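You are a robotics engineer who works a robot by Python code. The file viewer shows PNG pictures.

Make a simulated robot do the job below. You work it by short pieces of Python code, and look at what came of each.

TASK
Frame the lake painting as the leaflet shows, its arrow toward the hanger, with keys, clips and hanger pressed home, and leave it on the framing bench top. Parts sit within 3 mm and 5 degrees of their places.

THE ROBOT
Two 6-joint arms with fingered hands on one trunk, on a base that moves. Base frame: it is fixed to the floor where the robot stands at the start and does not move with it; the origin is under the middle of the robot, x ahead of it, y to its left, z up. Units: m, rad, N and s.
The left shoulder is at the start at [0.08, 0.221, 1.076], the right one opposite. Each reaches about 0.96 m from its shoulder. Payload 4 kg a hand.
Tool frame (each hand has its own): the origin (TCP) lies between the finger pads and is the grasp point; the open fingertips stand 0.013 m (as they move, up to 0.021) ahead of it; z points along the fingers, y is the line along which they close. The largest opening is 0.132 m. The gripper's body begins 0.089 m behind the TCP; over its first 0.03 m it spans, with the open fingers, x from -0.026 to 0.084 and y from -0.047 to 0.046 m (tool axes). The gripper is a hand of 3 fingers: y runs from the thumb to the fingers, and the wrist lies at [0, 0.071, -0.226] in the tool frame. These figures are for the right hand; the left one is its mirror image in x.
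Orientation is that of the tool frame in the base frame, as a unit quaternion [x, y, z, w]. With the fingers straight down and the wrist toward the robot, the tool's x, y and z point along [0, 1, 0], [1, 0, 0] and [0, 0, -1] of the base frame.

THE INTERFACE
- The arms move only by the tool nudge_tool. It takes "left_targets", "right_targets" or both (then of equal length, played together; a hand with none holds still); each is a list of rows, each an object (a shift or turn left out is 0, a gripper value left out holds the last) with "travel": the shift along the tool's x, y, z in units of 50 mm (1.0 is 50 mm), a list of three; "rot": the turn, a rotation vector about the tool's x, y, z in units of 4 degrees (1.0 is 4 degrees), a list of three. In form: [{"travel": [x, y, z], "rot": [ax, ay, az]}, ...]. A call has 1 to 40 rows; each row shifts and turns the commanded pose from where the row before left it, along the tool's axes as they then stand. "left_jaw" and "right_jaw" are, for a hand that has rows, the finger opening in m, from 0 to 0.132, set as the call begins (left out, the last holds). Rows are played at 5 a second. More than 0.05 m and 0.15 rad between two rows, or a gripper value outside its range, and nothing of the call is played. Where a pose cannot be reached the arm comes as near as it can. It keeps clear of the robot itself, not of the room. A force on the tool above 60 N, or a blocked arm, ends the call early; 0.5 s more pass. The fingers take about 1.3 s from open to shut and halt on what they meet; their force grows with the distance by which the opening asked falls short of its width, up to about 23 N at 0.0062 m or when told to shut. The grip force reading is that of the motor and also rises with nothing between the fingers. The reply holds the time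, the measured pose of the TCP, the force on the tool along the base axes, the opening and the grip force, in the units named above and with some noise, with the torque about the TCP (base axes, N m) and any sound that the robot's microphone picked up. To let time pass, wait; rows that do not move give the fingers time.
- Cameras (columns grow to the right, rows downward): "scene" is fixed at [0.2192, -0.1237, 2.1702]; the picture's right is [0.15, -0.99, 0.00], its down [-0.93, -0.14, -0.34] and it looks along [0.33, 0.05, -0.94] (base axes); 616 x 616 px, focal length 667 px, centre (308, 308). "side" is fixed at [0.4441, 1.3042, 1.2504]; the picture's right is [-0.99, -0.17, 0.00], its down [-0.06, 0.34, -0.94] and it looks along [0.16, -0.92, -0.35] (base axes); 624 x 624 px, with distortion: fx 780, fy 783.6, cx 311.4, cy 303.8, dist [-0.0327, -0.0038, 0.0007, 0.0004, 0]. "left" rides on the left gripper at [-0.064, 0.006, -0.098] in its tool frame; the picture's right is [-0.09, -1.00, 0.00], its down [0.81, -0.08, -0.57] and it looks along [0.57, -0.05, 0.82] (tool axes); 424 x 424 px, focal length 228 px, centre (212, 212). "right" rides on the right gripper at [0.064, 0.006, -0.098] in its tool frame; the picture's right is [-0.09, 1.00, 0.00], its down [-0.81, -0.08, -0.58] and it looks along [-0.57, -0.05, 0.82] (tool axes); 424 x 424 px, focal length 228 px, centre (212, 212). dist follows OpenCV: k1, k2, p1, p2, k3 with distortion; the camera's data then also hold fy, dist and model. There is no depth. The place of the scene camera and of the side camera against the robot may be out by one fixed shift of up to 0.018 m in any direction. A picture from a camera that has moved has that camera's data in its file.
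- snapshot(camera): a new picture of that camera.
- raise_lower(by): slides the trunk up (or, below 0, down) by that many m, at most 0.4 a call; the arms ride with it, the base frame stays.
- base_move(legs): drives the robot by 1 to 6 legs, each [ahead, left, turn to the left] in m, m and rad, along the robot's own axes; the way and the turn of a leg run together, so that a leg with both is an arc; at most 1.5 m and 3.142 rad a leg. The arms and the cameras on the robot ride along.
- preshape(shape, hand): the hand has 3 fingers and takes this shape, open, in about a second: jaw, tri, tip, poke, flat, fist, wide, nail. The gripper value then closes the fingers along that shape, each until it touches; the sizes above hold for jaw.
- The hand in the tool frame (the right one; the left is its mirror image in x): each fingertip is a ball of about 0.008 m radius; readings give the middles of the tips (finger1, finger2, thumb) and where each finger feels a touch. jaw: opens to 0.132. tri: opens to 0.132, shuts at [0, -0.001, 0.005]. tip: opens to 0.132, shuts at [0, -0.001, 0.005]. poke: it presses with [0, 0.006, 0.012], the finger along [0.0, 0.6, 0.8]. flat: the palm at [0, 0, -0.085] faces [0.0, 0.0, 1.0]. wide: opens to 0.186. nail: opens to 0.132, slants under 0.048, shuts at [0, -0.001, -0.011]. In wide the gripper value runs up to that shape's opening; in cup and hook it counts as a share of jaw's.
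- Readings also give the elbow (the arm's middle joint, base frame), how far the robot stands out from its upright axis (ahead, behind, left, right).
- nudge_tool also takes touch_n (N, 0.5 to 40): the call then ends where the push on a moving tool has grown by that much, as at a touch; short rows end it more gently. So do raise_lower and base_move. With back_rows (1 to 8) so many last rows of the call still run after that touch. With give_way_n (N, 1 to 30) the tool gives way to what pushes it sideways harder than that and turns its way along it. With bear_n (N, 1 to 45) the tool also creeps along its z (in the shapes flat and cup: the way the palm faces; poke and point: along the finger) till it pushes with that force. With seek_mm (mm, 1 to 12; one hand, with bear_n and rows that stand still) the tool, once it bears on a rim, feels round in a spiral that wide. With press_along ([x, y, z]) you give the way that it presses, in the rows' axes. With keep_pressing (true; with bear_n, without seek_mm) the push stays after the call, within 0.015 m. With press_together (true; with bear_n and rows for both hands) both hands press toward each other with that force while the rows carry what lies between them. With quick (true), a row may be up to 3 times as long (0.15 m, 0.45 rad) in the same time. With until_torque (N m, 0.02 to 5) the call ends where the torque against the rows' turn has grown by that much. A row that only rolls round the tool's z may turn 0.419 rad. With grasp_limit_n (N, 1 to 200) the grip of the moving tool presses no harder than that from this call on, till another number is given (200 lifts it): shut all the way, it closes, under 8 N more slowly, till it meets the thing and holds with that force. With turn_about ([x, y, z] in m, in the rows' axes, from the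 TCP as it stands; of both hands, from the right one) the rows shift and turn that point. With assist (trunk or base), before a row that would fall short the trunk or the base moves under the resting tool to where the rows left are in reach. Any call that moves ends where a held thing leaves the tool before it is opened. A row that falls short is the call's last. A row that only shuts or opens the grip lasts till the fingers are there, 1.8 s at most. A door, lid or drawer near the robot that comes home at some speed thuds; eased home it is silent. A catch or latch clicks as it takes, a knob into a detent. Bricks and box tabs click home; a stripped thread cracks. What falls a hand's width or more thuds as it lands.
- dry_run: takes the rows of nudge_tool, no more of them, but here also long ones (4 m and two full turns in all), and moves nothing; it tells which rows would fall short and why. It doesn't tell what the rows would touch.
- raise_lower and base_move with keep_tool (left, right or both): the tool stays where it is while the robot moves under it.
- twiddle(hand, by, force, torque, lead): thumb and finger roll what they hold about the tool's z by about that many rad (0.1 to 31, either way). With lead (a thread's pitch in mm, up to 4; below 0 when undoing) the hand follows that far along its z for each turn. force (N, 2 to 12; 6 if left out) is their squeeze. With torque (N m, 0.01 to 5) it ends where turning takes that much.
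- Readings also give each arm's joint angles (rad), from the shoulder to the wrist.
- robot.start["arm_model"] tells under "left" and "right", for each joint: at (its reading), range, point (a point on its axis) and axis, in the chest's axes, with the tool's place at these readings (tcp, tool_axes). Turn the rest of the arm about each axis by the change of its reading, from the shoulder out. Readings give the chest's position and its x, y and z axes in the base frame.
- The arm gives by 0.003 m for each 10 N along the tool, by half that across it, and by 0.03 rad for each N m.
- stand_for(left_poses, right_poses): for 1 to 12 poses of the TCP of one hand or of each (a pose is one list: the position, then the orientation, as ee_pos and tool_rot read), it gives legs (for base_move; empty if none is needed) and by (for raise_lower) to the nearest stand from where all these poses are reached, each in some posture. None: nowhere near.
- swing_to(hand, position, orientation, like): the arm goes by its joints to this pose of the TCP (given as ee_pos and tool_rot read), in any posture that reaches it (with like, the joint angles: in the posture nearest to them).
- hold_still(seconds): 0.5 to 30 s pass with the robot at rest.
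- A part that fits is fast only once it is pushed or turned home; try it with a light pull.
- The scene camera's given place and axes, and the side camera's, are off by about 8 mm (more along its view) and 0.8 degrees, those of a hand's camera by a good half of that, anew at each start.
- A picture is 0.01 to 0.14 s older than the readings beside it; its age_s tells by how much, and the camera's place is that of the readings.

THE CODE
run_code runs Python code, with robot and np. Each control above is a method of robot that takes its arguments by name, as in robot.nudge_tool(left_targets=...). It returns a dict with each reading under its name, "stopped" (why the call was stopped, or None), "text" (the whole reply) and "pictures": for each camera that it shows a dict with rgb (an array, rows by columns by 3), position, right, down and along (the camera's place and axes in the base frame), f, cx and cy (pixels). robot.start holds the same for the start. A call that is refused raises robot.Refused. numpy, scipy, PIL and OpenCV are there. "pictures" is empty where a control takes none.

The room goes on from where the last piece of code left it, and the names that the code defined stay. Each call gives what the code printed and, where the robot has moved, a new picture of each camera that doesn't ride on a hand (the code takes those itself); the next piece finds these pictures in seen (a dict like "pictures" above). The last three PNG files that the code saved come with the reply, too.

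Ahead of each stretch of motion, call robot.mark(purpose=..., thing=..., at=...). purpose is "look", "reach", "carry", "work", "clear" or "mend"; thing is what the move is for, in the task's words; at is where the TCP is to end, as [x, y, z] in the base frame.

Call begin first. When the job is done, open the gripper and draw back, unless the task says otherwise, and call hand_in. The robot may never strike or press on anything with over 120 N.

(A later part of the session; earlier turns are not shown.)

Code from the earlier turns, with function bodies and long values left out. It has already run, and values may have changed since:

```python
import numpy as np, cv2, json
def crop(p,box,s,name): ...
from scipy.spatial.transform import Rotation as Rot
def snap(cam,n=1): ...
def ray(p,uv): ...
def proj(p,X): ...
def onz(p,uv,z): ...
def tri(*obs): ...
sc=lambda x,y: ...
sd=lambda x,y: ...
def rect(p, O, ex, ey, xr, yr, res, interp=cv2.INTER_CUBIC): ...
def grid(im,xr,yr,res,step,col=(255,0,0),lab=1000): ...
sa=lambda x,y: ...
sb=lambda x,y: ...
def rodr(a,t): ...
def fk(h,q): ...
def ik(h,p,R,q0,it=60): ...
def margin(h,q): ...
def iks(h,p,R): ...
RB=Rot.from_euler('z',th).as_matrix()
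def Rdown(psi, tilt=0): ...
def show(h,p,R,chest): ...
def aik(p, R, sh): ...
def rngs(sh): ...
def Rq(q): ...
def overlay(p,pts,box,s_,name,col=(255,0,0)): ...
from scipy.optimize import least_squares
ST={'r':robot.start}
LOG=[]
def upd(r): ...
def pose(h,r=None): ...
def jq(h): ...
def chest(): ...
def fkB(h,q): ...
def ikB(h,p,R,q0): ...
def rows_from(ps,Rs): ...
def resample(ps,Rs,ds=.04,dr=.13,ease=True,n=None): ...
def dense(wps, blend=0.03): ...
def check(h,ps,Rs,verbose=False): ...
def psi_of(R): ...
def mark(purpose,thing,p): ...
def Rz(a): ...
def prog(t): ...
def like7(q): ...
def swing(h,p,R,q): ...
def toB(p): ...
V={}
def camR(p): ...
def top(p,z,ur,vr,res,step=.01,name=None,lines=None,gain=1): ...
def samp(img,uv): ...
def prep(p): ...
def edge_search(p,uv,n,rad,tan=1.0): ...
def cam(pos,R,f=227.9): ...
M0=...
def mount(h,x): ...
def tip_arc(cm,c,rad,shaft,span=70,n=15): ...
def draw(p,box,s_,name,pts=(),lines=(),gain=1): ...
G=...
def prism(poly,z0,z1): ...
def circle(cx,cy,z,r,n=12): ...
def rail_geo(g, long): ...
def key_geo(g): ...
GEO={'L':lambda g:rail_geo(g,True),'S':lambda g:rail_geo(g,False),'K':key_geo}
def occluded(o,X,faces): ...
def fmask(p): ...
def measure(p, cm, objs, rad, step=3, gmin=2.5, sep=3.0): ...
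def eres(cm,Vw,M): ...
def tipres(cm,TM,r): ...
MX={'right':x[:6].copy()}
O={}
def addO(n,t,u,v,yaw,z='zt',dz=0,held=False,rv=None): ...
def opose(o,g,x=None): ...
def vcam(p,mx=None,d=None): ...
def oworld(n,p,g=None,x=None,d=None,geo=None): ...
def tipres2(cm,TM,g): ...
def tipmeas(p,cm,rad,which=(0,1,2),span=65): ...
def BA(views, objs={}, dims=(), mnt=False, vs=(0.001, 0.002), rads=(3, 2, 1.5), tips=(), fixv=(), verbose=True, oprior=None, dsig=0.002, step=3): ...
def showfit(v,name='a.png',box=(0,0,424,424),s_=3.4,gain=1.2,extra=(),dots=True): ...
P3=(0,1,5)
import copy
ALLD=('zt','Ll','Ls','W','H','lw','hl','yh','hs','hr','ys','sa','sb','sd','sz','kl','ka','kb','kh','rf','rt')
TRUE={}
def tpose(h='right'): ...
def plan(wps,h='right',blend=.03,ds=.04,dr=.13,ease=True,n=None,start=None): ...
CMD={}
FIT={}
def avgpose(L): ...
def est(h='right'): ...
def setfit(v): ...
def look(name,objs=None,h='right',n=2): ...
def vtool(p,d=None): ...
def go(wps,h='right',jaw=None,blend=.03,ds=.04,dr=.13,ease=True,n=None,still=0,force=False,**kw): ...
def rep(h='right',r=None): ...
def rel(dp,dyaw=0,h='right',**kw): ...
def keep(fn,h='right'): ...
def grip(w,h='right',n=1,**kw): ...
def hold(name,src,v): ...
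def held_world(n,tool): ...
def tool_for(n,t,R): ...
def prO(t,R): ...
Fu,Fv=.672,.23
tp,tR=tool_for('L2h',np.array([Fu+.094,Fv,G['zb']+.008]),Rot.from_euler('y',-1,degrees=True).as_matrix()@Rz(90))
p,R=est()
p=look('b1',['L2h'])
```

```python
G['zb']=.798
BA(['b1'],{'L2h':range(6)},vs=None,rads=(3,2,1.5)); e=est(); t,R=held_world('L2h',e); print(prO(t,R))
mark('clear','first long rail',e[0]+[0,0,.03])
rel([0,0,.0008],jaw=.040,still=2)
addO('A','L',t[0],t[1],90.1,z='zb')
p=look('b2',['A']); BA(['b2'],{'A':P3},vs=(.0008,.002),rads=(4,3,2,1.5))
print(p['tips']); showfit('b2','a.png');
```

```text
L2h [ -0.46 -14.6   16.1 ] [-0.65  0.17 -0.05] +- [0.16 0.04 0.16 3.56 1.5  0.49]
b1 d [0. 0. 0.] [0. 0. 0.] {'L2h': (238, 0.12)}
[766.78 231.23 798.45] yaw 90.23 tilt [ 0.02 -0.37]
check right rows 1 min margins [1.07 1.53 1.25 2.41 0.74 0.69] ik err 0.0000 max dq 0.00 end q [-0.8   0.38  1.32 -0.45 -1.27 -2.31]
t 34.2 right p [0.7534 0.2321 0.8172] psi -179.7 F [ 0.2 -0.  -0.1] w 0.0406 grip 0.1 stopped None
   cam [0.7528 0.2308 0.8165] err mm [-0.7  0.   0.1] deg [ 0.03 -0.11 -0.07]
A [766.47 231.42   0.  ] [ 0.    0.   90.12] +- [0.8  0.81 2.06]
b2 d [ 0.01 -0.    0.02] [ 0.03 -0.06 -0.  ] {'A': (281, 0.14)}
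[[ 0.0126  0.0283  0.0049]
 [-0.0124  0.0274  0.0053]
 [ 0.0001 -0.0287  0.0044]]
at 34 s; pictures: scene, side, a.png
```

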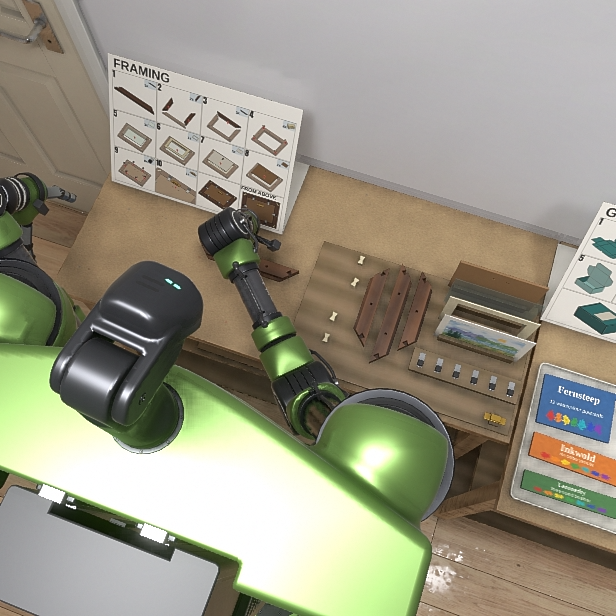

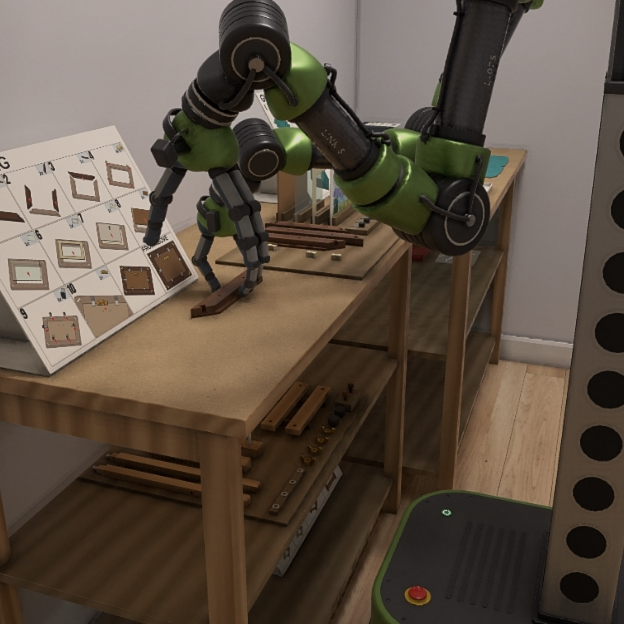

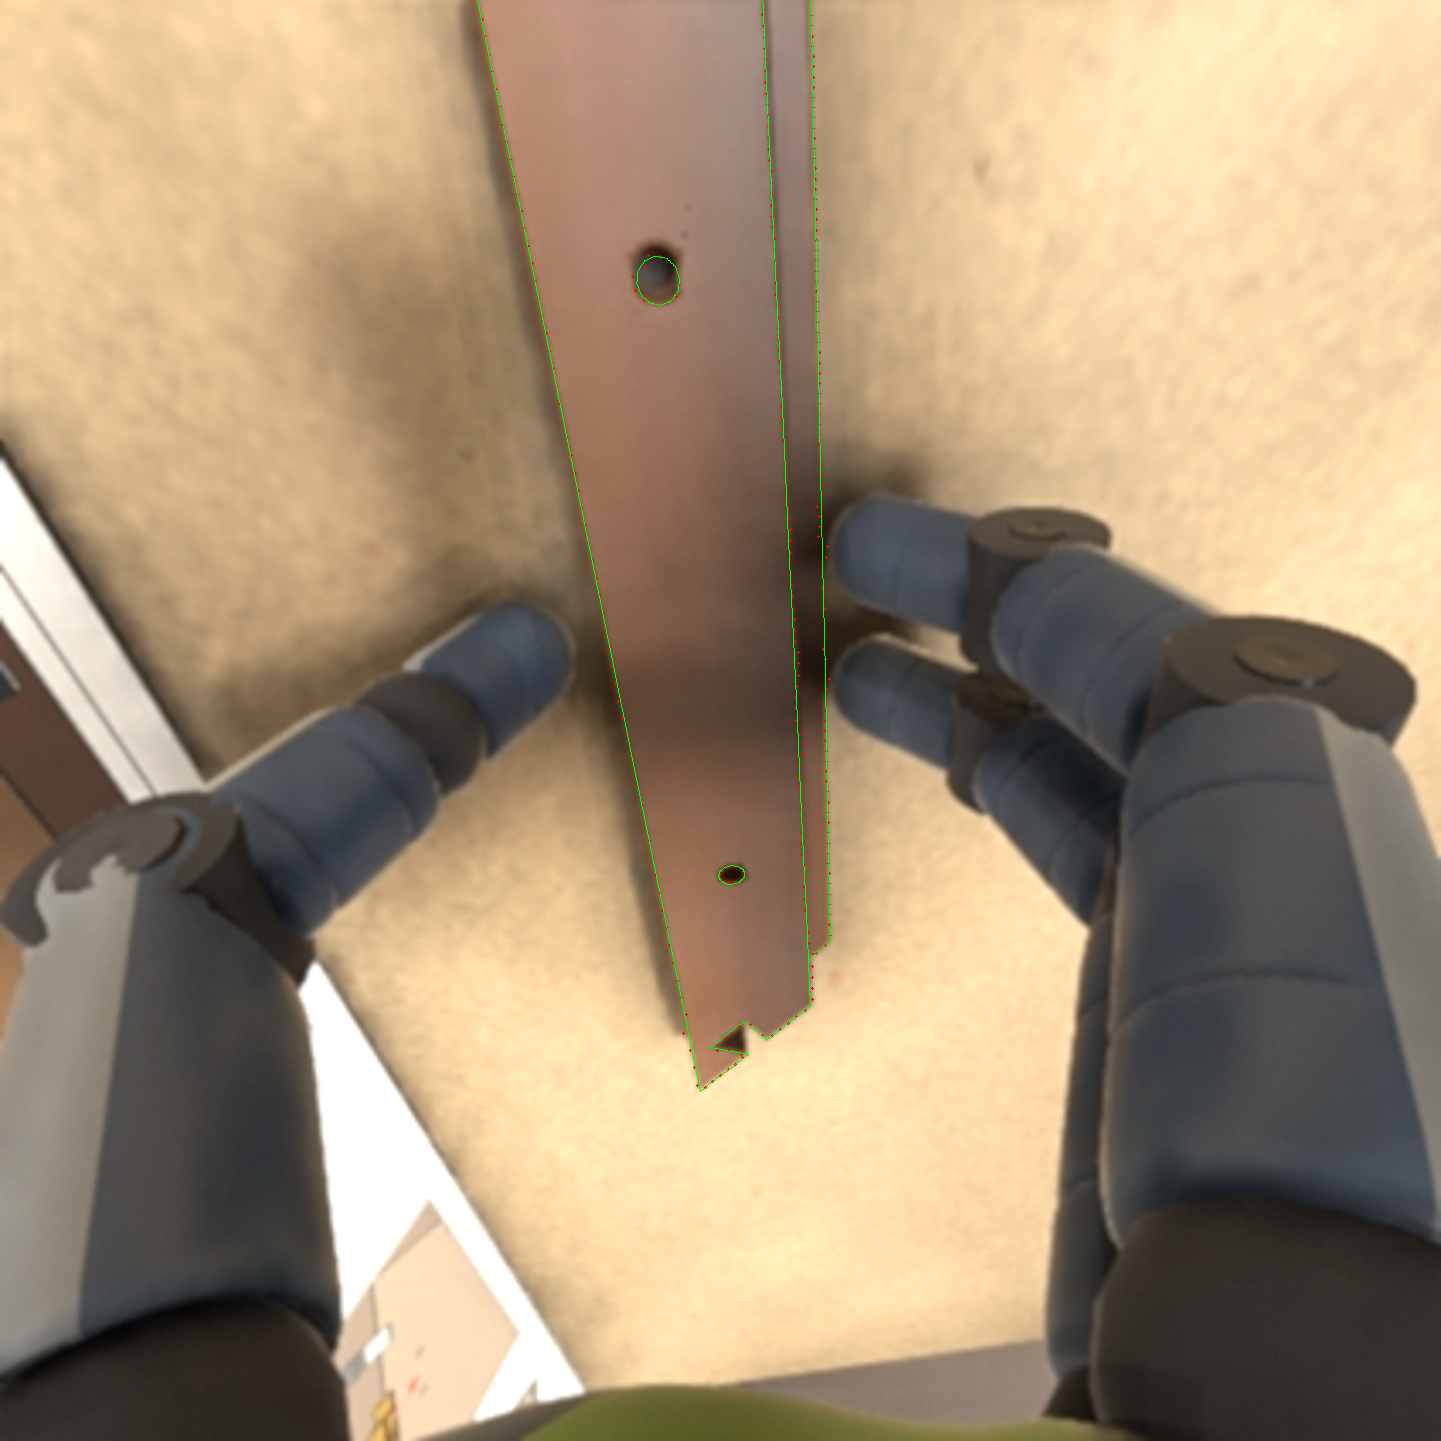

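```python
cmT=cam(*mount('right',MX['right']))
def onx(uv,x):
    o,d=ray(cmT,np.array(uv)); return o+d*(x-o[0])/d[0]
print('thumb joint',onx(np.array((420,735))/3.4,0),'thumb mid joint',onx(np.array((120,830))/3.4,.012),'finger joint',onx(np.array((1040,530))/3.4,.021),onx(np.array((1290,660))/3.4,.023),'nail',onx(np.array((500,603))/3.4,0.004))
e=est(); mark('clear','first long rail',e[0]+[0,0,.095])
r=upd(robot.raise_lower(by=.095)); CMD[('right',len(LOG))]=(e[0]+[0,0,.095],e[1]); rep(); print(chest()[0],tpose()[0])
p=look('b3',['A'])
gp=np.array([.7432,-.0605,.8235]); gR=Rdown(90.4,3)
mark('reach','first short rail',gp)
go([([.745,.08,.905],Rdown(130,3)),(gp+[0,0,.04],gR)],jaw=.036,blend=.08)
p=look('c0',['L1t','S1t','S2t','K2t','K1t']); BA(['c0'],{'K1t':P3},vs=(.002,.003),rads=(6,4,3,2,1.5)); showfit('c0','a.png')
crop(V['b3'],(0,0,424,424),3,'b.png')
```

```text
thumb joint [ 0.     -0.0377 -0.0143] thumb mid joint [ 0.012  -0.0538 -0.0436] finger joint [ 0.021   0.0411 -0.0149] [ 0.023   0.0482 -0.0482] nail [ 0.004  -0.0325  0.0159]
t 36.1 right p [0.7552 0.2324 0.9122] psi -179.7 F [-0.3  0.3  0.1] w 0.0406 grip 0.0 stopped None
[0.2624 0.0807 1.47  ] [0.754  0.2327 0.9103]
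check right rows 14 min margins [1.06 1.27 1.01 2.21 0.18 0.7 ] ik err 0.0000 max dq 0.09 end q [-0.34  0.12  1.53 -0.63 -1.83 -1.36]
t 39.4 right p [ 0.7439 -0.0603  0.8642] psi 90.2 F [ 0.4 -0.1  0.3] w 0.035 grip 0.1 stopped None
   cam [ 0.7437 -0.0616  0.8644] err mm [ 0.5 -1.1  0.9] deg [-0.07 -0.25 -0.  ]
K1t [838.06  -8.44   0.  ] [ 0.    0.   -2.76] +- [ 0.29  0.23 28.02]
c0 d [-0.35 -0.61 -0.68] [ 0.09 -0.35 -0.11] {'L1t': (234, 0.2), 'S1t': (277, 0.3), 'S2t': (241, 0.21), 'K1t': (16, 0.13)}
at 39 s; pictures: scene, side, a.png, b.png
```

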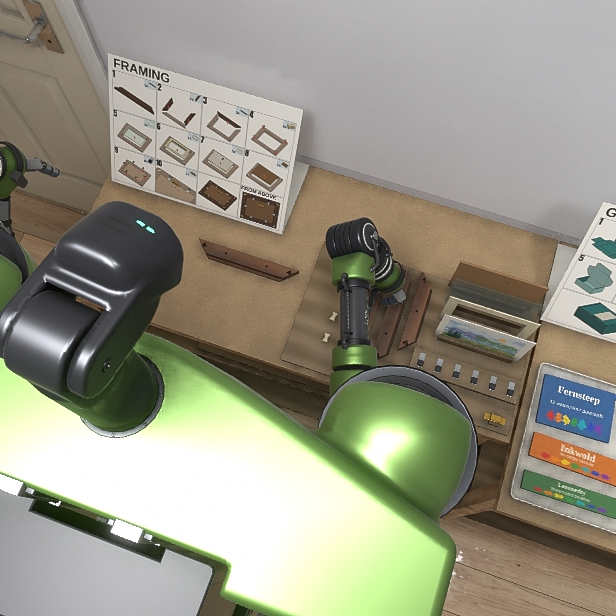

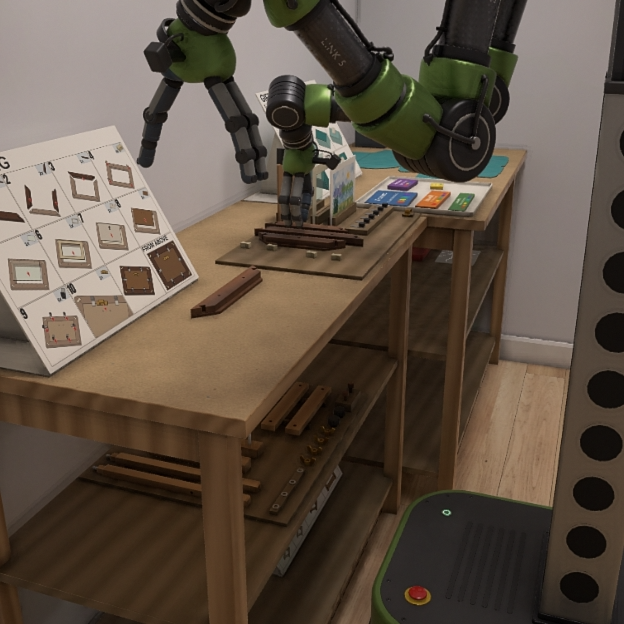

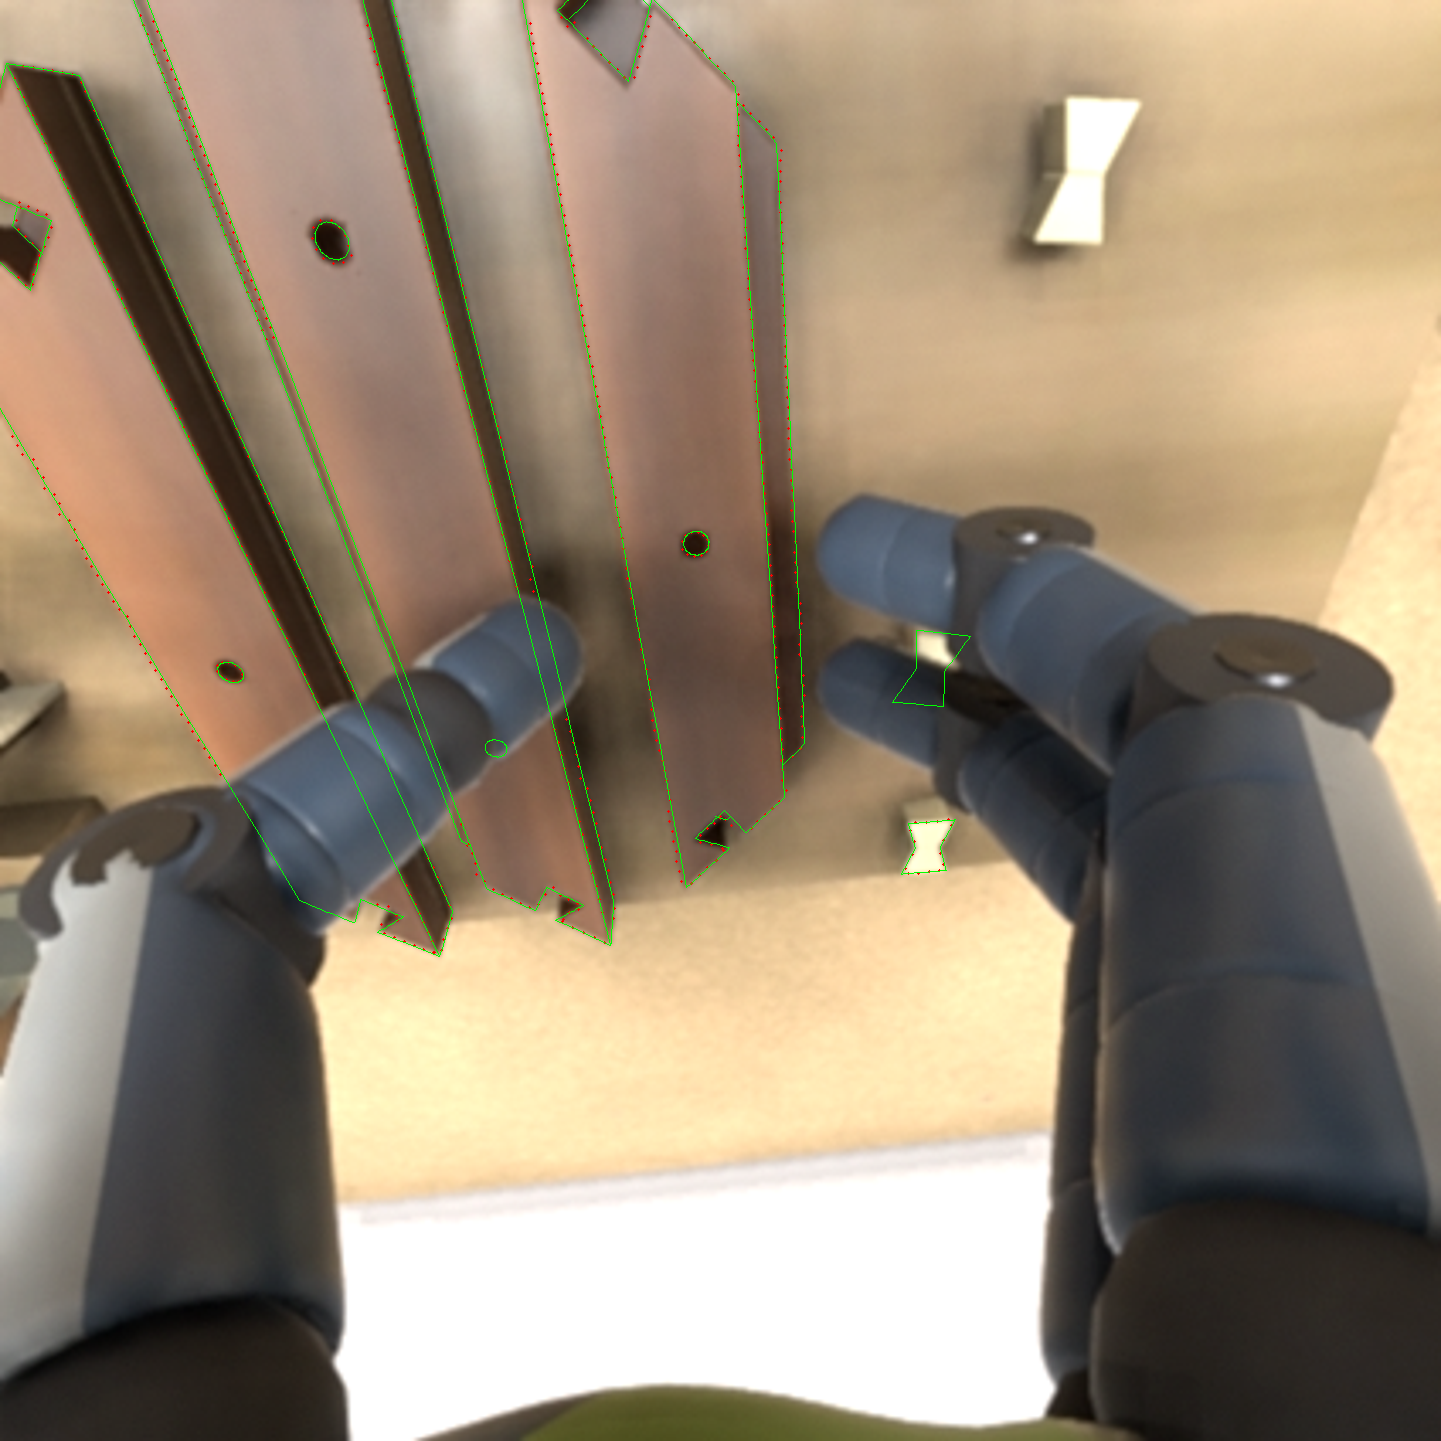

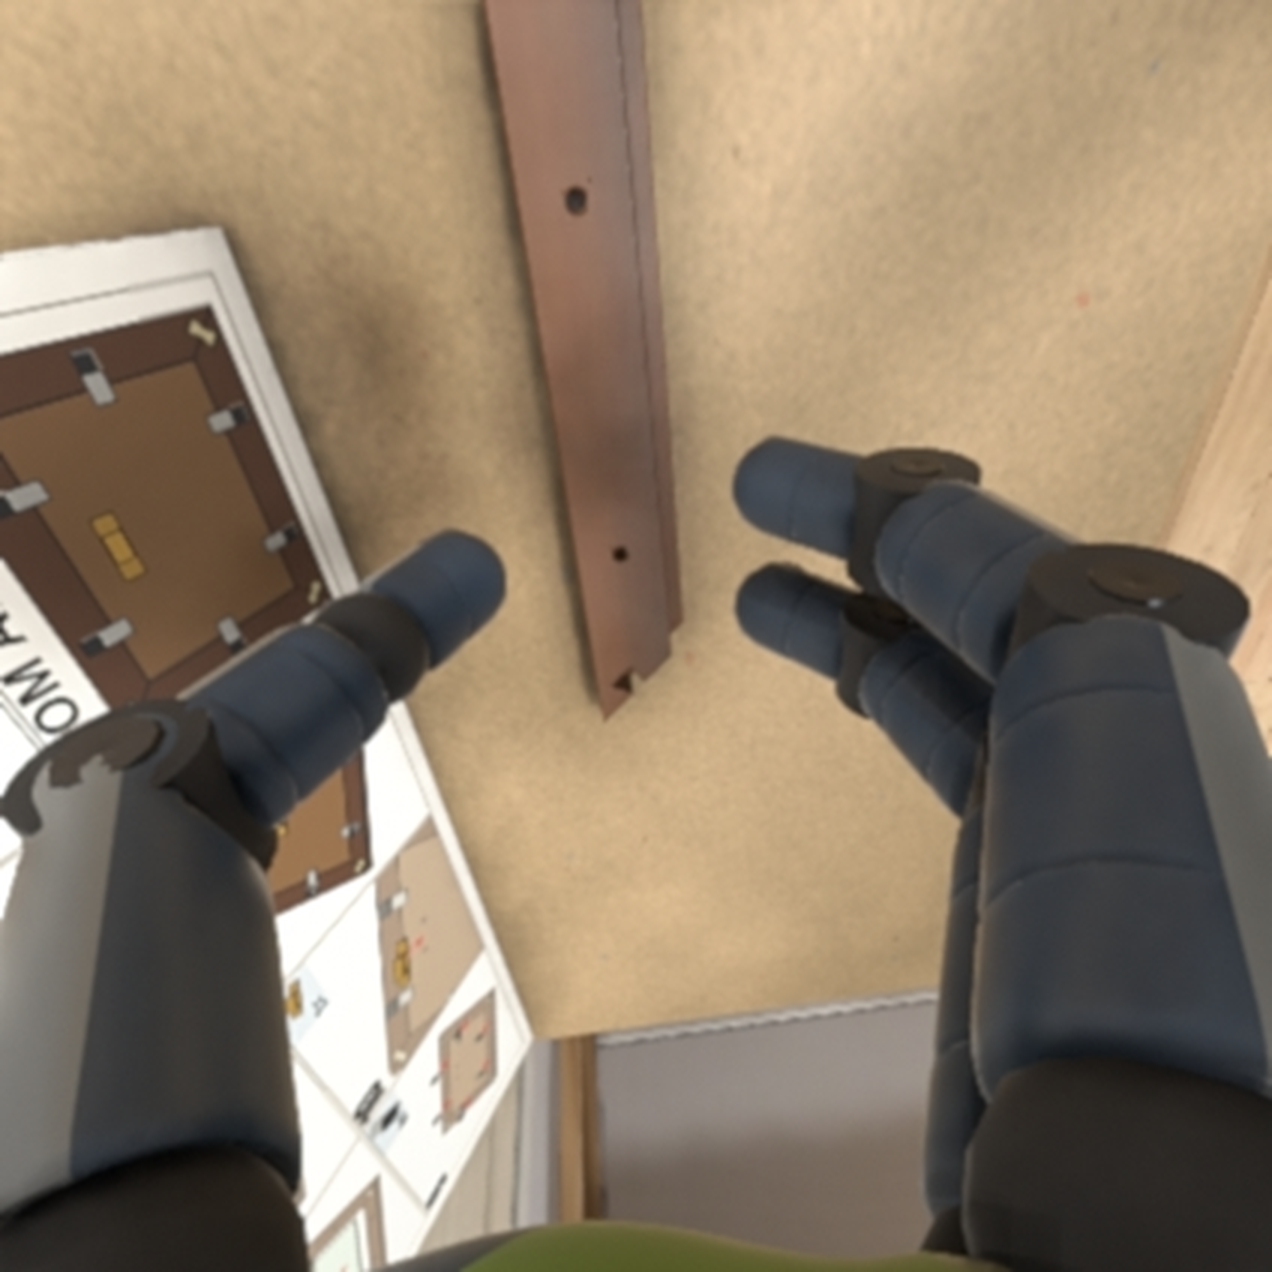

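```python
_measure=measure
def measure(p,cm,objs,rad,step=3,**kw):
    out=_measure(p,cm,objs,rad,step,**kw)
    for nm,M in list(out.items()):
        Vw=objs[nm][0]; i,j=M[0],M[1]; d=Vw[i]-cm['position']
        bad=(np.linalg.norm(Vw[i]-Vw[j],axis=1)<.002)&(np.hypot(d[:,0],d[:,1])<.33*np.abs(d[:,2]))&(O[nm]['t'] in 'LS')
        out[nm]=tuple(a[~bad] for a in M)
        if not len(out[nm][0]): del out[nm]
    return out
V['c0']['objs']=['L1t','S1t','S2t','K2t','K1t','K3t']
obs={n:P3 for n in V['a0']['objs']+['K1t','A']}
TP=[(v,(0,1,2)) for v in ('a0','a1','a2','b2','b3','c0')]
BA(['a0','a1','a2','c0','b2','b3'],obs,dims=ALLD+('zb',),mnt=True,tips=TP,rads=(4,3,2,1.5),vs=(.0007,.0015),dsig=.01)
showfit('c0','a.png',(0,0,424,300));
```

```text
mount [ -5.6175   1.3711  -0.7427 -10.9208  -5.6561   1.3459] +- [0.2  0.31 0.36 1.1  1.11 2.43]
{'zt': '805.24+-0.92', 'Ll': '238.01+-1.02', 'Ls': '187.33+-0.81', 'W': '27.37+-0.12', 'H': '15.79+-0.10', 'lw': '6.81+-0.04', 'hl': '4.64+-0.13', 'yh': '13.84+-0.10', 'hs': '47.96+-0.26', 'hr': '2.31+-0.06', 'ys': '14.76+-0.07', 'sa': '3.23+-0.08', 'sb': '5.90+-0.08', 'sd': '9.13+-0.06', 'sz': '10.37+-0.15', 'kl': '9.27+-0.07', 'ka': '3.12+-0.11', 'kb': '5.94+-0.11', 'kh': '10.95+-0.31', 'rf': '8.13+-0.16', 'rt': '9.00+-0.16', 'zb': '797.69+-0.94'}
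L2t [604.64 -63.49   0.  ] [ 0.    0.   90.28] +- [0.39 0.51 2.56]
L1t [737.5  -95.43   0.  ] [  0.     0.   179.94] +- [0.63 0.43 2.55]
S1t [743.56 -73.62   0.  ] [0.   0.   0.57] +- [0.64 0.44 2.59]
S2t [ 759.12 -142.97    0.  ] [  0.     0.   180.46] +- [0.71 0.51 2.63]
K4t [640.47   7.26   0.  ] [ 0.    0.   -0.48] +- [ 0.43  0.67 15.68]
K3t [691.01   7.69   0.  ] [ 0.   0.  -7.4] +- [0.52 0.62 9.11]
K2t [780.98 -10.72   0.  ] [  0.     0.   -13.09] +- [ 0.88  0.63 32.45]
K1t [837.06  -7.6    0.  ] [ 0.    0.   -2.57] +- [ 1.09  0.69 27.29]
A [766.06 231.73   0.  ] [ 0.    0.   90.32] +- [0.53 0.66 2.69]
a0 d [ 0.13 -0.18  0.15] [-0.07  0.01 -0.02] {'L2t': (119, 0.25), 'L1t': (143, 0.24), 'S1t': (101, 0.25), 'S2t': (158, 0.12), 'K4t': (14, 0.14), 'K3t': (12, 0.15), 'K2t': (12, 0.25)}
a1 d [-0.59 -0.25  0.09] [0.1  0.06 0.06] {'L2t': (279, 0.17), 'L1t': (127, 0.15), 'S1t': (107, 0.11), 'S2t': (55, 0.09), 'K4t': (18, 0.15), 'K3t': (2, 0.35), 'K2t': (13, 0.25)}
a2 d [0.75 0.45 0.38] [-0.05 -0.04  0.02] {'L2t': (257, 0.15), 'L1t': (172, 0.09), 'S1t': (96, 0.14), 'K4t': (22, 0.1), 'K3t': (3, 0.44)}
c0 d [-0.28 -0.06 -0.61] [ 0.12 -0.07 -0.05] {'L1t': (217, 0.19), 'S1t': (283, 0.29), 'S2t': (240, 0.13), 'K1t': (16, 0.08), 'K3t': (41, 0.17)}
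b2 d [-0.36 -0.12 -0.25] [-0.05 -0.05  0.01] {'A': (272, 0.15)}
b3 d [0.36 0.12 0.25] [-0.   -0.04 -0.01] {'A': (249, 0.14)}
tips 0.5143732207562949
at 39 s; pictures: a.png
```

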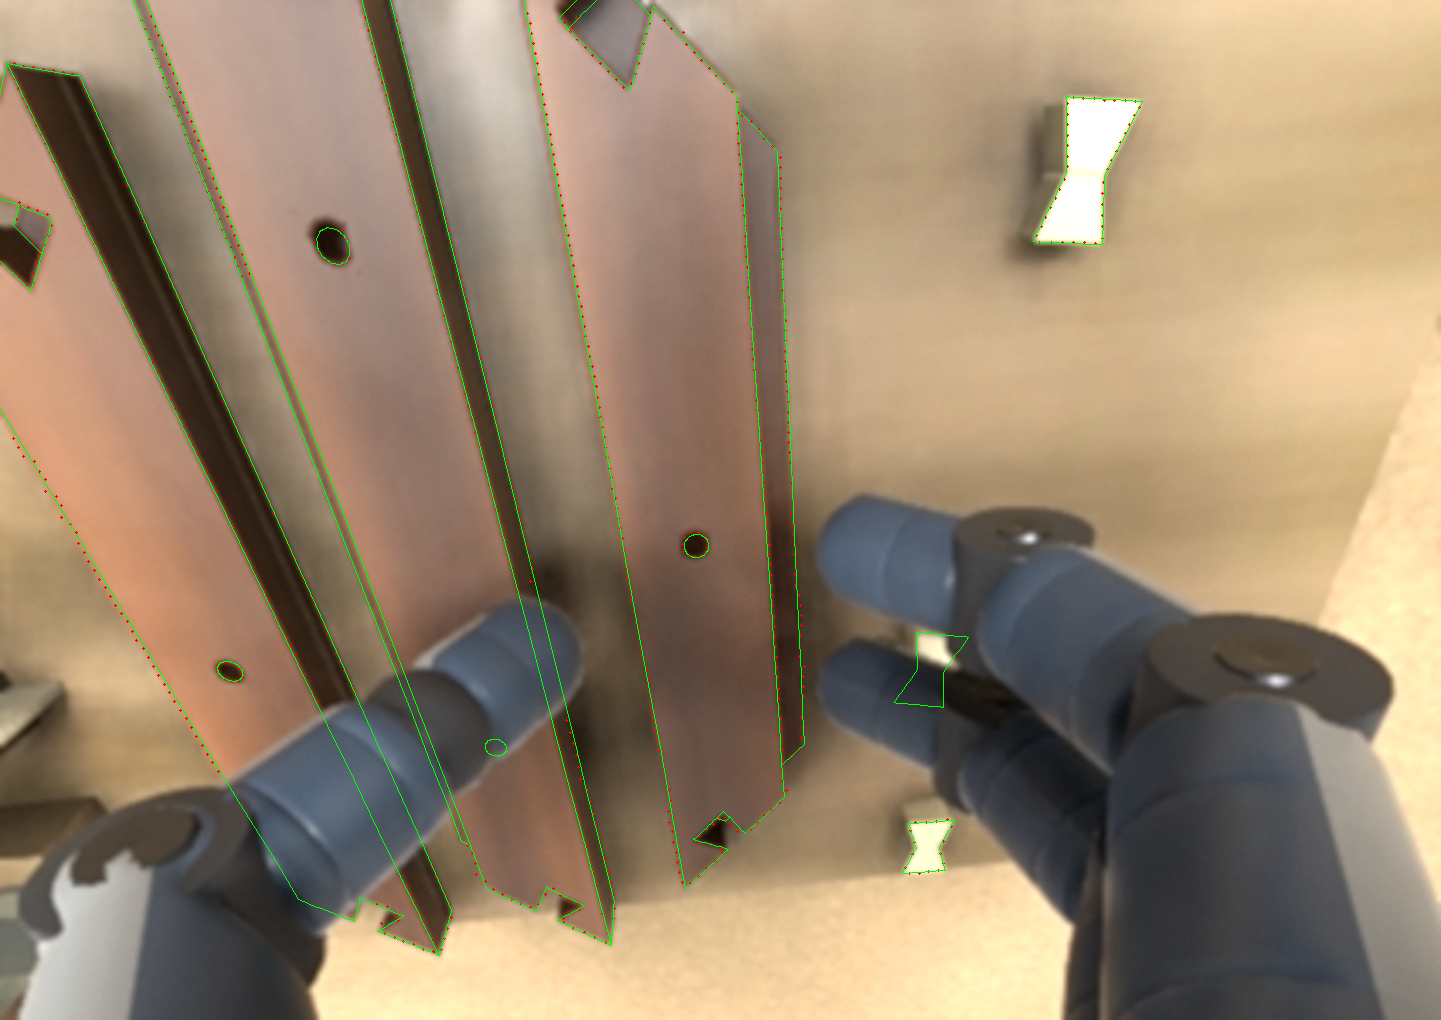

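```python
INT={'right':np.zeros(5),'left':np.zeros(5)}
def cam(pos,R,it=None):
    it=INT['right'] if it is None else it
    return dict(position=pos,right=R[:,0],down=R[:,1],along=R[:,2],f=227.9*(1+it[0]),fy=227.9*(1+it[0]+it[4]),cx=212.+it[1]*228,cy=212.+it[2]*228,dist=np.array([it[3],0,0,0,0]))
def lens_test(views,objs,dims,free):
    MS={v:measure(V[v],vcam(V[v]),{n:oworld(n,V[v]) for n in V[v]['objs']},2) for v in views}
    x0=np.concatenate([np.zeros(len(free)),[G[k] for k in dims]]+[O[n]['x'][[0,1,5]] for n in objs]+[V[v]['d'] for v in views])
    def res(x,raw=False):
        it=np.zeros(5);it[list(free)]=x[:len(free)];k=len(free);g=dict(G);g.update(zip(dims,x[k:k+len(dims)]));k+=len(dims);ox={};geo={t:GEO[t](g) for t in GEO}
        for n in objs: ox[n]=O[n]['x'].copy();ox[n][[0,1,5]]=x[k:k+3];k+=3
        e=[];pr=[]
        for v in views:
            d=x[k:k+6];k+=6;c=vcam(V[v],None,d);c=cam(c['position'],camR(c),it);pr.append(d/np.repeat([.001,.01],3))
            for n,M in MS[v].items(): e.append(eres(c,oworld(n,V[v],g,ox.get(n),d,geo[O[n]['t']])[0],M))
        e=np.concatenate(e)
        if raw: return e,g
        return np.concatenate([e/(1+(e/.35)**2)**.25/.5]+pr)
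    s=least_squares(res,x0,x_scale=.001,max_nfev=10); e,g=res(s.x,True)
    print(free,s.x[:len(free)],'cost',round(s.cost,1),'med',np.median(np.abs(e)).round(3),{k:round(g[k]*1000,2) for k in dims})
for free in ((),(0,),(3,),(0,1,2),(0,1,2,3,4)): lens_test(['a0','a1','a2','c0'],['L2t','L1t','S1t','S2t','K3t','K4t','K2t','K1t'],('zt','Ll','Ls','W','H','lw','hl','yh','hs','ys','sa','sb','sd','kh'),free)
```

```text
() [] cost 313.3 med 0.17 {'zt': np.float64(805.17), 'Ll': np.float64(238.02), 'Ls': np.float64(187.43), 'W': np.float64(27.43), 'H': np.float64(15.82), 'lw': np.float64(6.75), 'hl': np.float64(4.61), 'yh': np.float64(13.84), 'hs': np.float64(48.07), 'ys': np.float64(14.75), 'sa': np.float64(3.22), 'sb': np.float64(5.89), 'sd': np.float64(9.13), 'kh': np.float64(11.06)}
(0,) [-0.0089] cost 307.1 med 0.17 {'zt': np.float64(806.06), 'Ll': np.float64(238.42), 'Ls': np.float64(187.5), 'W': np.float64(27.43), 'H': np.float64(15.83), 'lw': np.float64(6.76), 'hl': np.float64(4.58), 'yh': np.float64(13.83), 'hs': np.float64(48.13), 'ys': np.float64(14.74), 'sa': np.float64(3.21), 'sb': np.float64(5.88), 'sd': np.float64(9.14), 'kh': np.float64(11.29)}
(3,) [0.0054] cost 298.8 med 0.165 {'zt': np.float64(804.88), 'Ll': np.float64(238.04), 'Ls': np.float64(187.26), 'W': np.float64(27.41), 'H': np.float64(15.82), 'lw': np.float64(6.72), 'hl': np.float64(4.54), 'yh': np.float64(13.83), 'hs': np.float64(48.12), 'ys': np.float64(14.74), 'sa': np.float64(3.19), 'sb': np.float64(5.84), 'sd': np.float64(9.13), 'kh': np.float64(11.11)}
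(0, 1, 2) [0.0006 0.0095 0.0035] cost 293.7 med 0.16 {'zt': np.float64(804.94), 'Ll': np.float64(237.51), 'Ls': np.float64(186.89), 'W': np.float64(27.38), 'H': np.float64(15.74), 'lw': np.float64(6.69), 'hl': np.float64(4.58), 'yh': np.float64(13.78), 'hs': np.float64(47.97), 'ys': np.float64(14.72), 'sa': np.float64(3.2), 'sb': np.float64(5.85), 'sd': np.float64(9.13), 'kh': np.float64(11.38)}
(0, 1, 2, 3, 4) [-0.0007  0.0077 -0.0028  0.0024  0.0024] cost 292.2 med 0.159 {'zt': np.float64(805.38), 'Ll': np.float64(238.11), 'Ls': np.float64(187.38), 'W': np.float64(27.45), 'H': np.float64(15.66), 'lw': np.float64(6.7), 'hl': np.float64(4.54), 'yh': np.float64(13.83), 'hs': np.float64(48.12), 'ys': np.float64(14.76), 'sa': np.float64(3.21), 'sb': np.float64(5.85), 'sd': np.float64(9.16), 'kh': np.float64(11.23)}
at 39 s; pictures: none, as the robot has not moved
```

```python
GAM={'g':2.2}
def prep(p):
    k='imf%.1f'%GAM['g']
    if k not in p:
        from scipy.ndimage import spline_filter
        im=(p['rgb'].astype(float)/130)**GAM['g']*130/GAM['g']
        p[k]=np.stack([spline_filter(im[...,c],3) for c in range(3)],-1)
    return p[k]
for g_ in (1.6,2.2):
    GAM['g']=g_
    lens_test(['a0','a1','a2','c0'],['L2t','L1t','S1t','S2t','K3t','K4t','K2t','K1t'],('zt','Ll','Ls','W','H','lw','hl','yh','hs','hr','ys','sa','sb','sd','kh','kl','ka','kb'),())
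p=V['c0']; print(p['rgb'][40,305:345,1]); print(p['rgb'][60,100:135,0]); print(p['rgb'][22:36,325,1])
top(p,.816,(.67,.71),(-.012,.028),.00004,.005,'a.png');
```

```text
() [] cost 277.7 med 0.156 {'zt': np.float64(805.95), 'Ll': np.float64(236.5), 'Ls': np.float64(186.12), 'W': np.float64(27.2), 'H': np.float64(16.13), 'lw': np.float64(6.74), 'hl': np.float64(5.01), 'yh': np.float64(13.71), 'hs': np.float64(47.76), 'hr': np.float64(2.53), 'ys': np.float64(14.58), 'sa': np.float64(3.26), 'sb': np.float64(5.96), 'sd': np.float64(9.1), 'kh': np.float64(11.25), 'kl': np.float64(9.15), 'ka': np.float64(2.99), 'kb': np.float64(5.79)}
() [] cost 253.5 med 0.141 {'zt': np.float64(805.72), 'Ll': np.float64(236.33), 'Ls': np.float64(185.94), 'W': np.float64(27.14), 'H': np.float64(16.48), 'lw': np.float64(6.78), 'hl': np.float64(5.36), 'yh': np.float64(13.67), 'hs': np.float64(47.74), 'hr': np.float64(2.68), 'ys': np.float64(14.48), 'sa': np.float64(3.34), 'sb': np.float64(6.08), 'sd': np.float64(9.16), 'kh': np.float64(11.53), 'kl': np.float64(9.08), 'ka': np.float64(2.89), 'kb': np.float64(5.7)}
[ 71  72  77  82  86  90  91  98 145 214 249 253 251 253 253 255 254 255 255 255 255 255 255 254 237 185 140 127 129 134 136 139 139 140 143 145 147 148 149
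 149]
[142 141 140 139 139 139 141 141 141 141 142 142 141 144 144 145 147 147 147 148 145 129  98  69  59  58  56  54  45  63  94 109 110 109 111]
[144 140 135 134 131 128 140 194 253 255 254 255 255 255]
at 39 s; pictures: a.png
```

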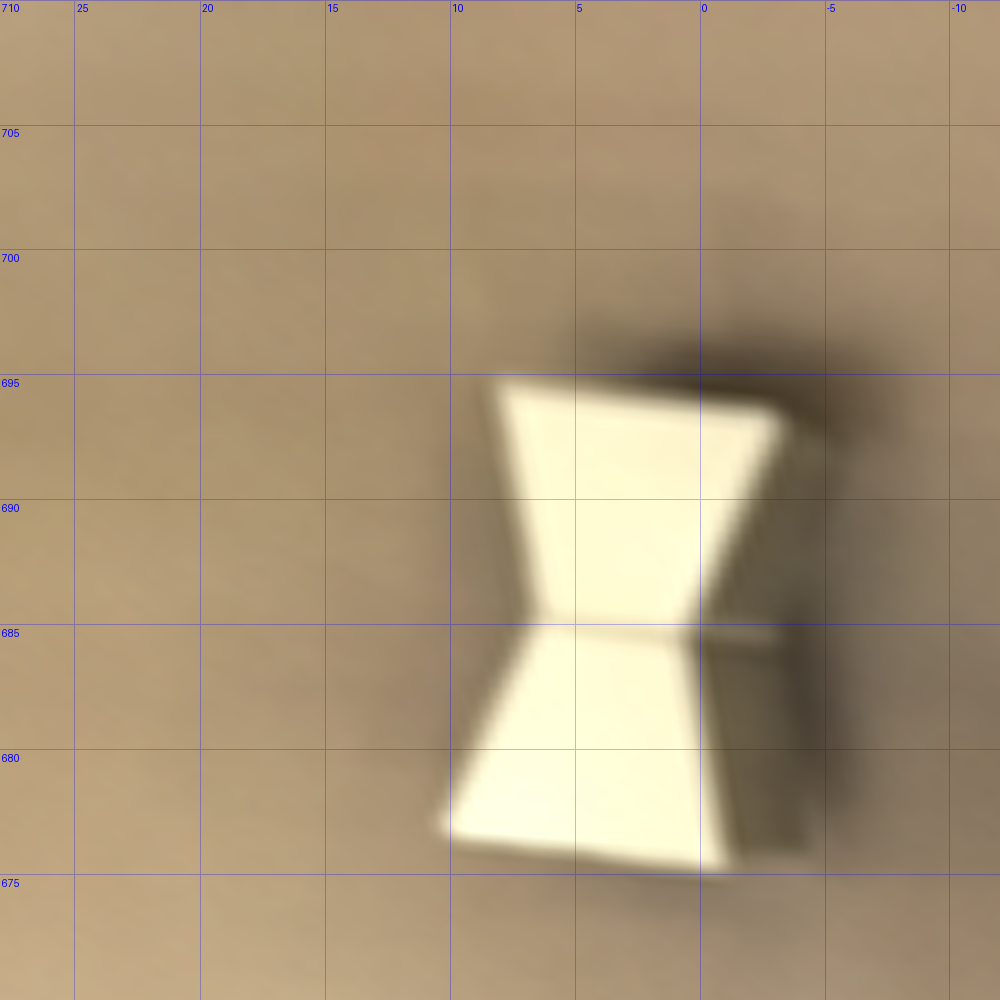

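```python
GAM['g']=1.7
BA(['a0','a1','a2','c0','b2','b3'],obs,dims=ALLD+('zb',),mnt=True,tips=TP,rads=(2,1.5,1.5),vs=(.0007,.0015),dsig=.01)
setfit('c0'); print(est()[0],V['c0']['tips'])
t,R=opose(O['S1t'],G); t1,R1=opose(O['L1t'],G)
print('gap',t[1]-(t1[1]+(t[0]-t1[0])*np.tan(O['L1t']['x'][5])))
```

```text
mount [ -5.876    1.3651  -0.7533 -10.4476  -4.3335   1.9859] +- [0.2  0.32 0.36 1.1  1.11 2.47]
{'zt': '804.92+-0.92', 'Ll': '237.62+-1.02', 'Ls': '186.92+-0.81', 'W': '27.29+-0.12', 'H': '16.32+-0.10', 'lw': '6.85+-0.04', 'hl': '5.13+-0.13', 'yh': '13.79+-0.10', 'hs': '47.90+-0.26', 'hr': '2.56+-0.06', 'ys': '14.65+-0.07', 'sa': '3.33+-0.08', 'sb': '6.06+-0.08', 'sd': '9.20+-0.06', 'sz': '10.90+-0.15', 'kl': '9.17+-0.07', 'ka': '2.98+-0.10', 'kb': '5.79+-0.11', 'kh': '11.40+-0.32', 'rf': '8.23+-0.17', 'rt': '9.07+-0.17', 'zb': '797.20+-0.94'}
L2t [604.67 -63.68   0.  ] [ 0.    0.   90.24] +- [0.39 0.51 2.59]
L1t [737.44 -95.53   0.  ] [  0.     0.   179.92] +- [0.63 0.43 2.59]
S1t [743.54 -73.66   0.  ] [0.   0.   0.55] +- [0.64 0.44 2.63]
S2t [ 759.07 -143.07    0.  ] [  0.     0.   180.47] +- [0.71 0.51 2.66]
K4t [640.53   7.1    0.  ] [ 0.    0.   -0.52] +- [ 0.43  0.67 15.34]
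K3t [691.12   7.58   0.  ] [ 0.    0.   -7.44] +- [0.52 0.62 8.76]
K2t [780.93 -10.89   0.  ] [  0.     0.   -13.17] +- [ 0.88  0.63 31.61]
K1t [836.86  -7.83   0.  ] [ 0.    0.   -2.66] +- [ 1.09  0.7  26.96]
A [766.12 231.73   0.  ] [ 0.   0.  90.3] +- [0.53 0.66 2.73]
a0 d [ 0.13 -0.09  0.05] [-0.07  0.02  0.01] {'L2t': (118, 0.27), 'L1t': (144, 0.2), 'S1t': (98, 0.23), 'S2t': (158, 0.12), 'K4t': (13, 0.1), 'K3t': (12, 0.1), 'K2t': (12, 0.21)}
a1 d [-0.65 -0.26  0.12] [0.08 0.04 0.05] {'L2t': (280, 0.17), 'L1t': (127, 0.12), 'S1t': (107, 0.09), 'S2t': (87, 0.15), 'K4t': (18, 0.14), 'K3t': (1, 0.36), 'K2t': (13, 0.27)}
a2 d [0.75 0.36 0.44] [-0.04 -0.03  0.  ] {'L2t': (256, 0.13), 'L1t': (170, 0.08), 'S1t': (105, 0.14), 'K4t': (22, 0.04), 'K3t': (3, 0.81)}
c0 d [-0.22 -0.02 -0.61] [ 0.1  -0.07 -0.05] {'L1t': (221, 0.21), 'S1t': (282, 0.25), 'S2t': (239, 0.14), 'K1t': (16, 0.05), 'K3t': (41, 0.12)}
b2 d [-0.34 -0.13 -0.29] [-0.04 -0.04  0.01] {'A': (261, 0.13)}
b3 d [0.34 0.13 0.29] [-0.01 -0.04 -0.01] {'A': (248, 0.12)}
tips 0.48402772904445385
[ 0.7432 -0.0608  0.8632] [[ 0.0117  0.0262  0.0052]
 [-0.012   0.0263  0.0055]
 [ 0.0004 -0.0268  0.0039]]
gap 0.021871043531412684
at 39 s; pictures: none, as the robot has not moved
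```

```python
gp=np.array([.7435,-.0565,.8235]); gR=Rdown(90.55,3)
mark('reach','first short rail',gp)
r=go([(gp+[0,0,.016],gR),(gp,gR)],blend=.008,ds=.008,touch_n=4)
if not r['stopped']:
    grip(.015,n=4,grasp_limit_n=12)
for n in ('S1','L1'): O[n+'g']=copy.deepcopy(O[n+'t'])
O['S1g']['x'][1]=est()[0][1]-.0137
p=look('c1',['L1g','S1g','S2t','K1t','K3t']); BA(['c1'],{'S1g':range(6),'L1g':P3},vs=(.001,.002),rads=(6,4,3,2,1.5)); showfit('c1','a.png');
```

```text
check right rows 7 min margins [1.52 1.28 1.04 2.23 0.18 1.65] ik err 0.0000 max dq 0.02 end q [-0.35  0.14  1.39 -0.61 -1.74 -1.28]
t 41.6 right p [ 0.7451 -0.0558  0.825 ] psi 90.6 F [ 0.2  0.  -0.5] w 0.0355 grip 0.1 stopped None
    {'right_touch': [None, None, [-0.0001, -0.033, 0.0018]]}
   cam [ 0.7415 -0.0566  0.8255] err mm [-2.  -0.1  2. ] deg [-0.13 -0.18 -0.1 ]
t 43.2 right p [ 0.7441 -0.0563  0.8252] psi 90.3 F [-0.1  0.3  0.3] w 0.0251 grip 12.3 stopped None
    {'right_touch': [[0.0114, 0.0182, 0.0087], [-0.0116, 0.0179, 0.0088], [-0.0003, -0.014, 0.0033]]}
   tips [[0.0121, 0.0218, 0.0049], [-0.0124, 0.0225, 0.0057], [-0.0003, -0.0188, 0.0028]]
S1g [743.35 -68.59   1.25] [-2.57 -0.44  0.72] +- [0.09 0.08 0.15 4.13 2.02 0.96]
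L1g [737.13 -95.72   0.  ] [  0.     0.   179.93] +- [0.16 0.06 0.88]
c1 d [ 0.28  0.35 -0.79] [ 0.12  0.07 -0.07] {'L1g': (191, 0.15), 'S1g': (243, 0.17), 'S2t': (114, 0.18), 'K1t': (19, 0.15), 'K3t': (57, 0.27)}
at 43 s; pictures: scene, side, a.png
```

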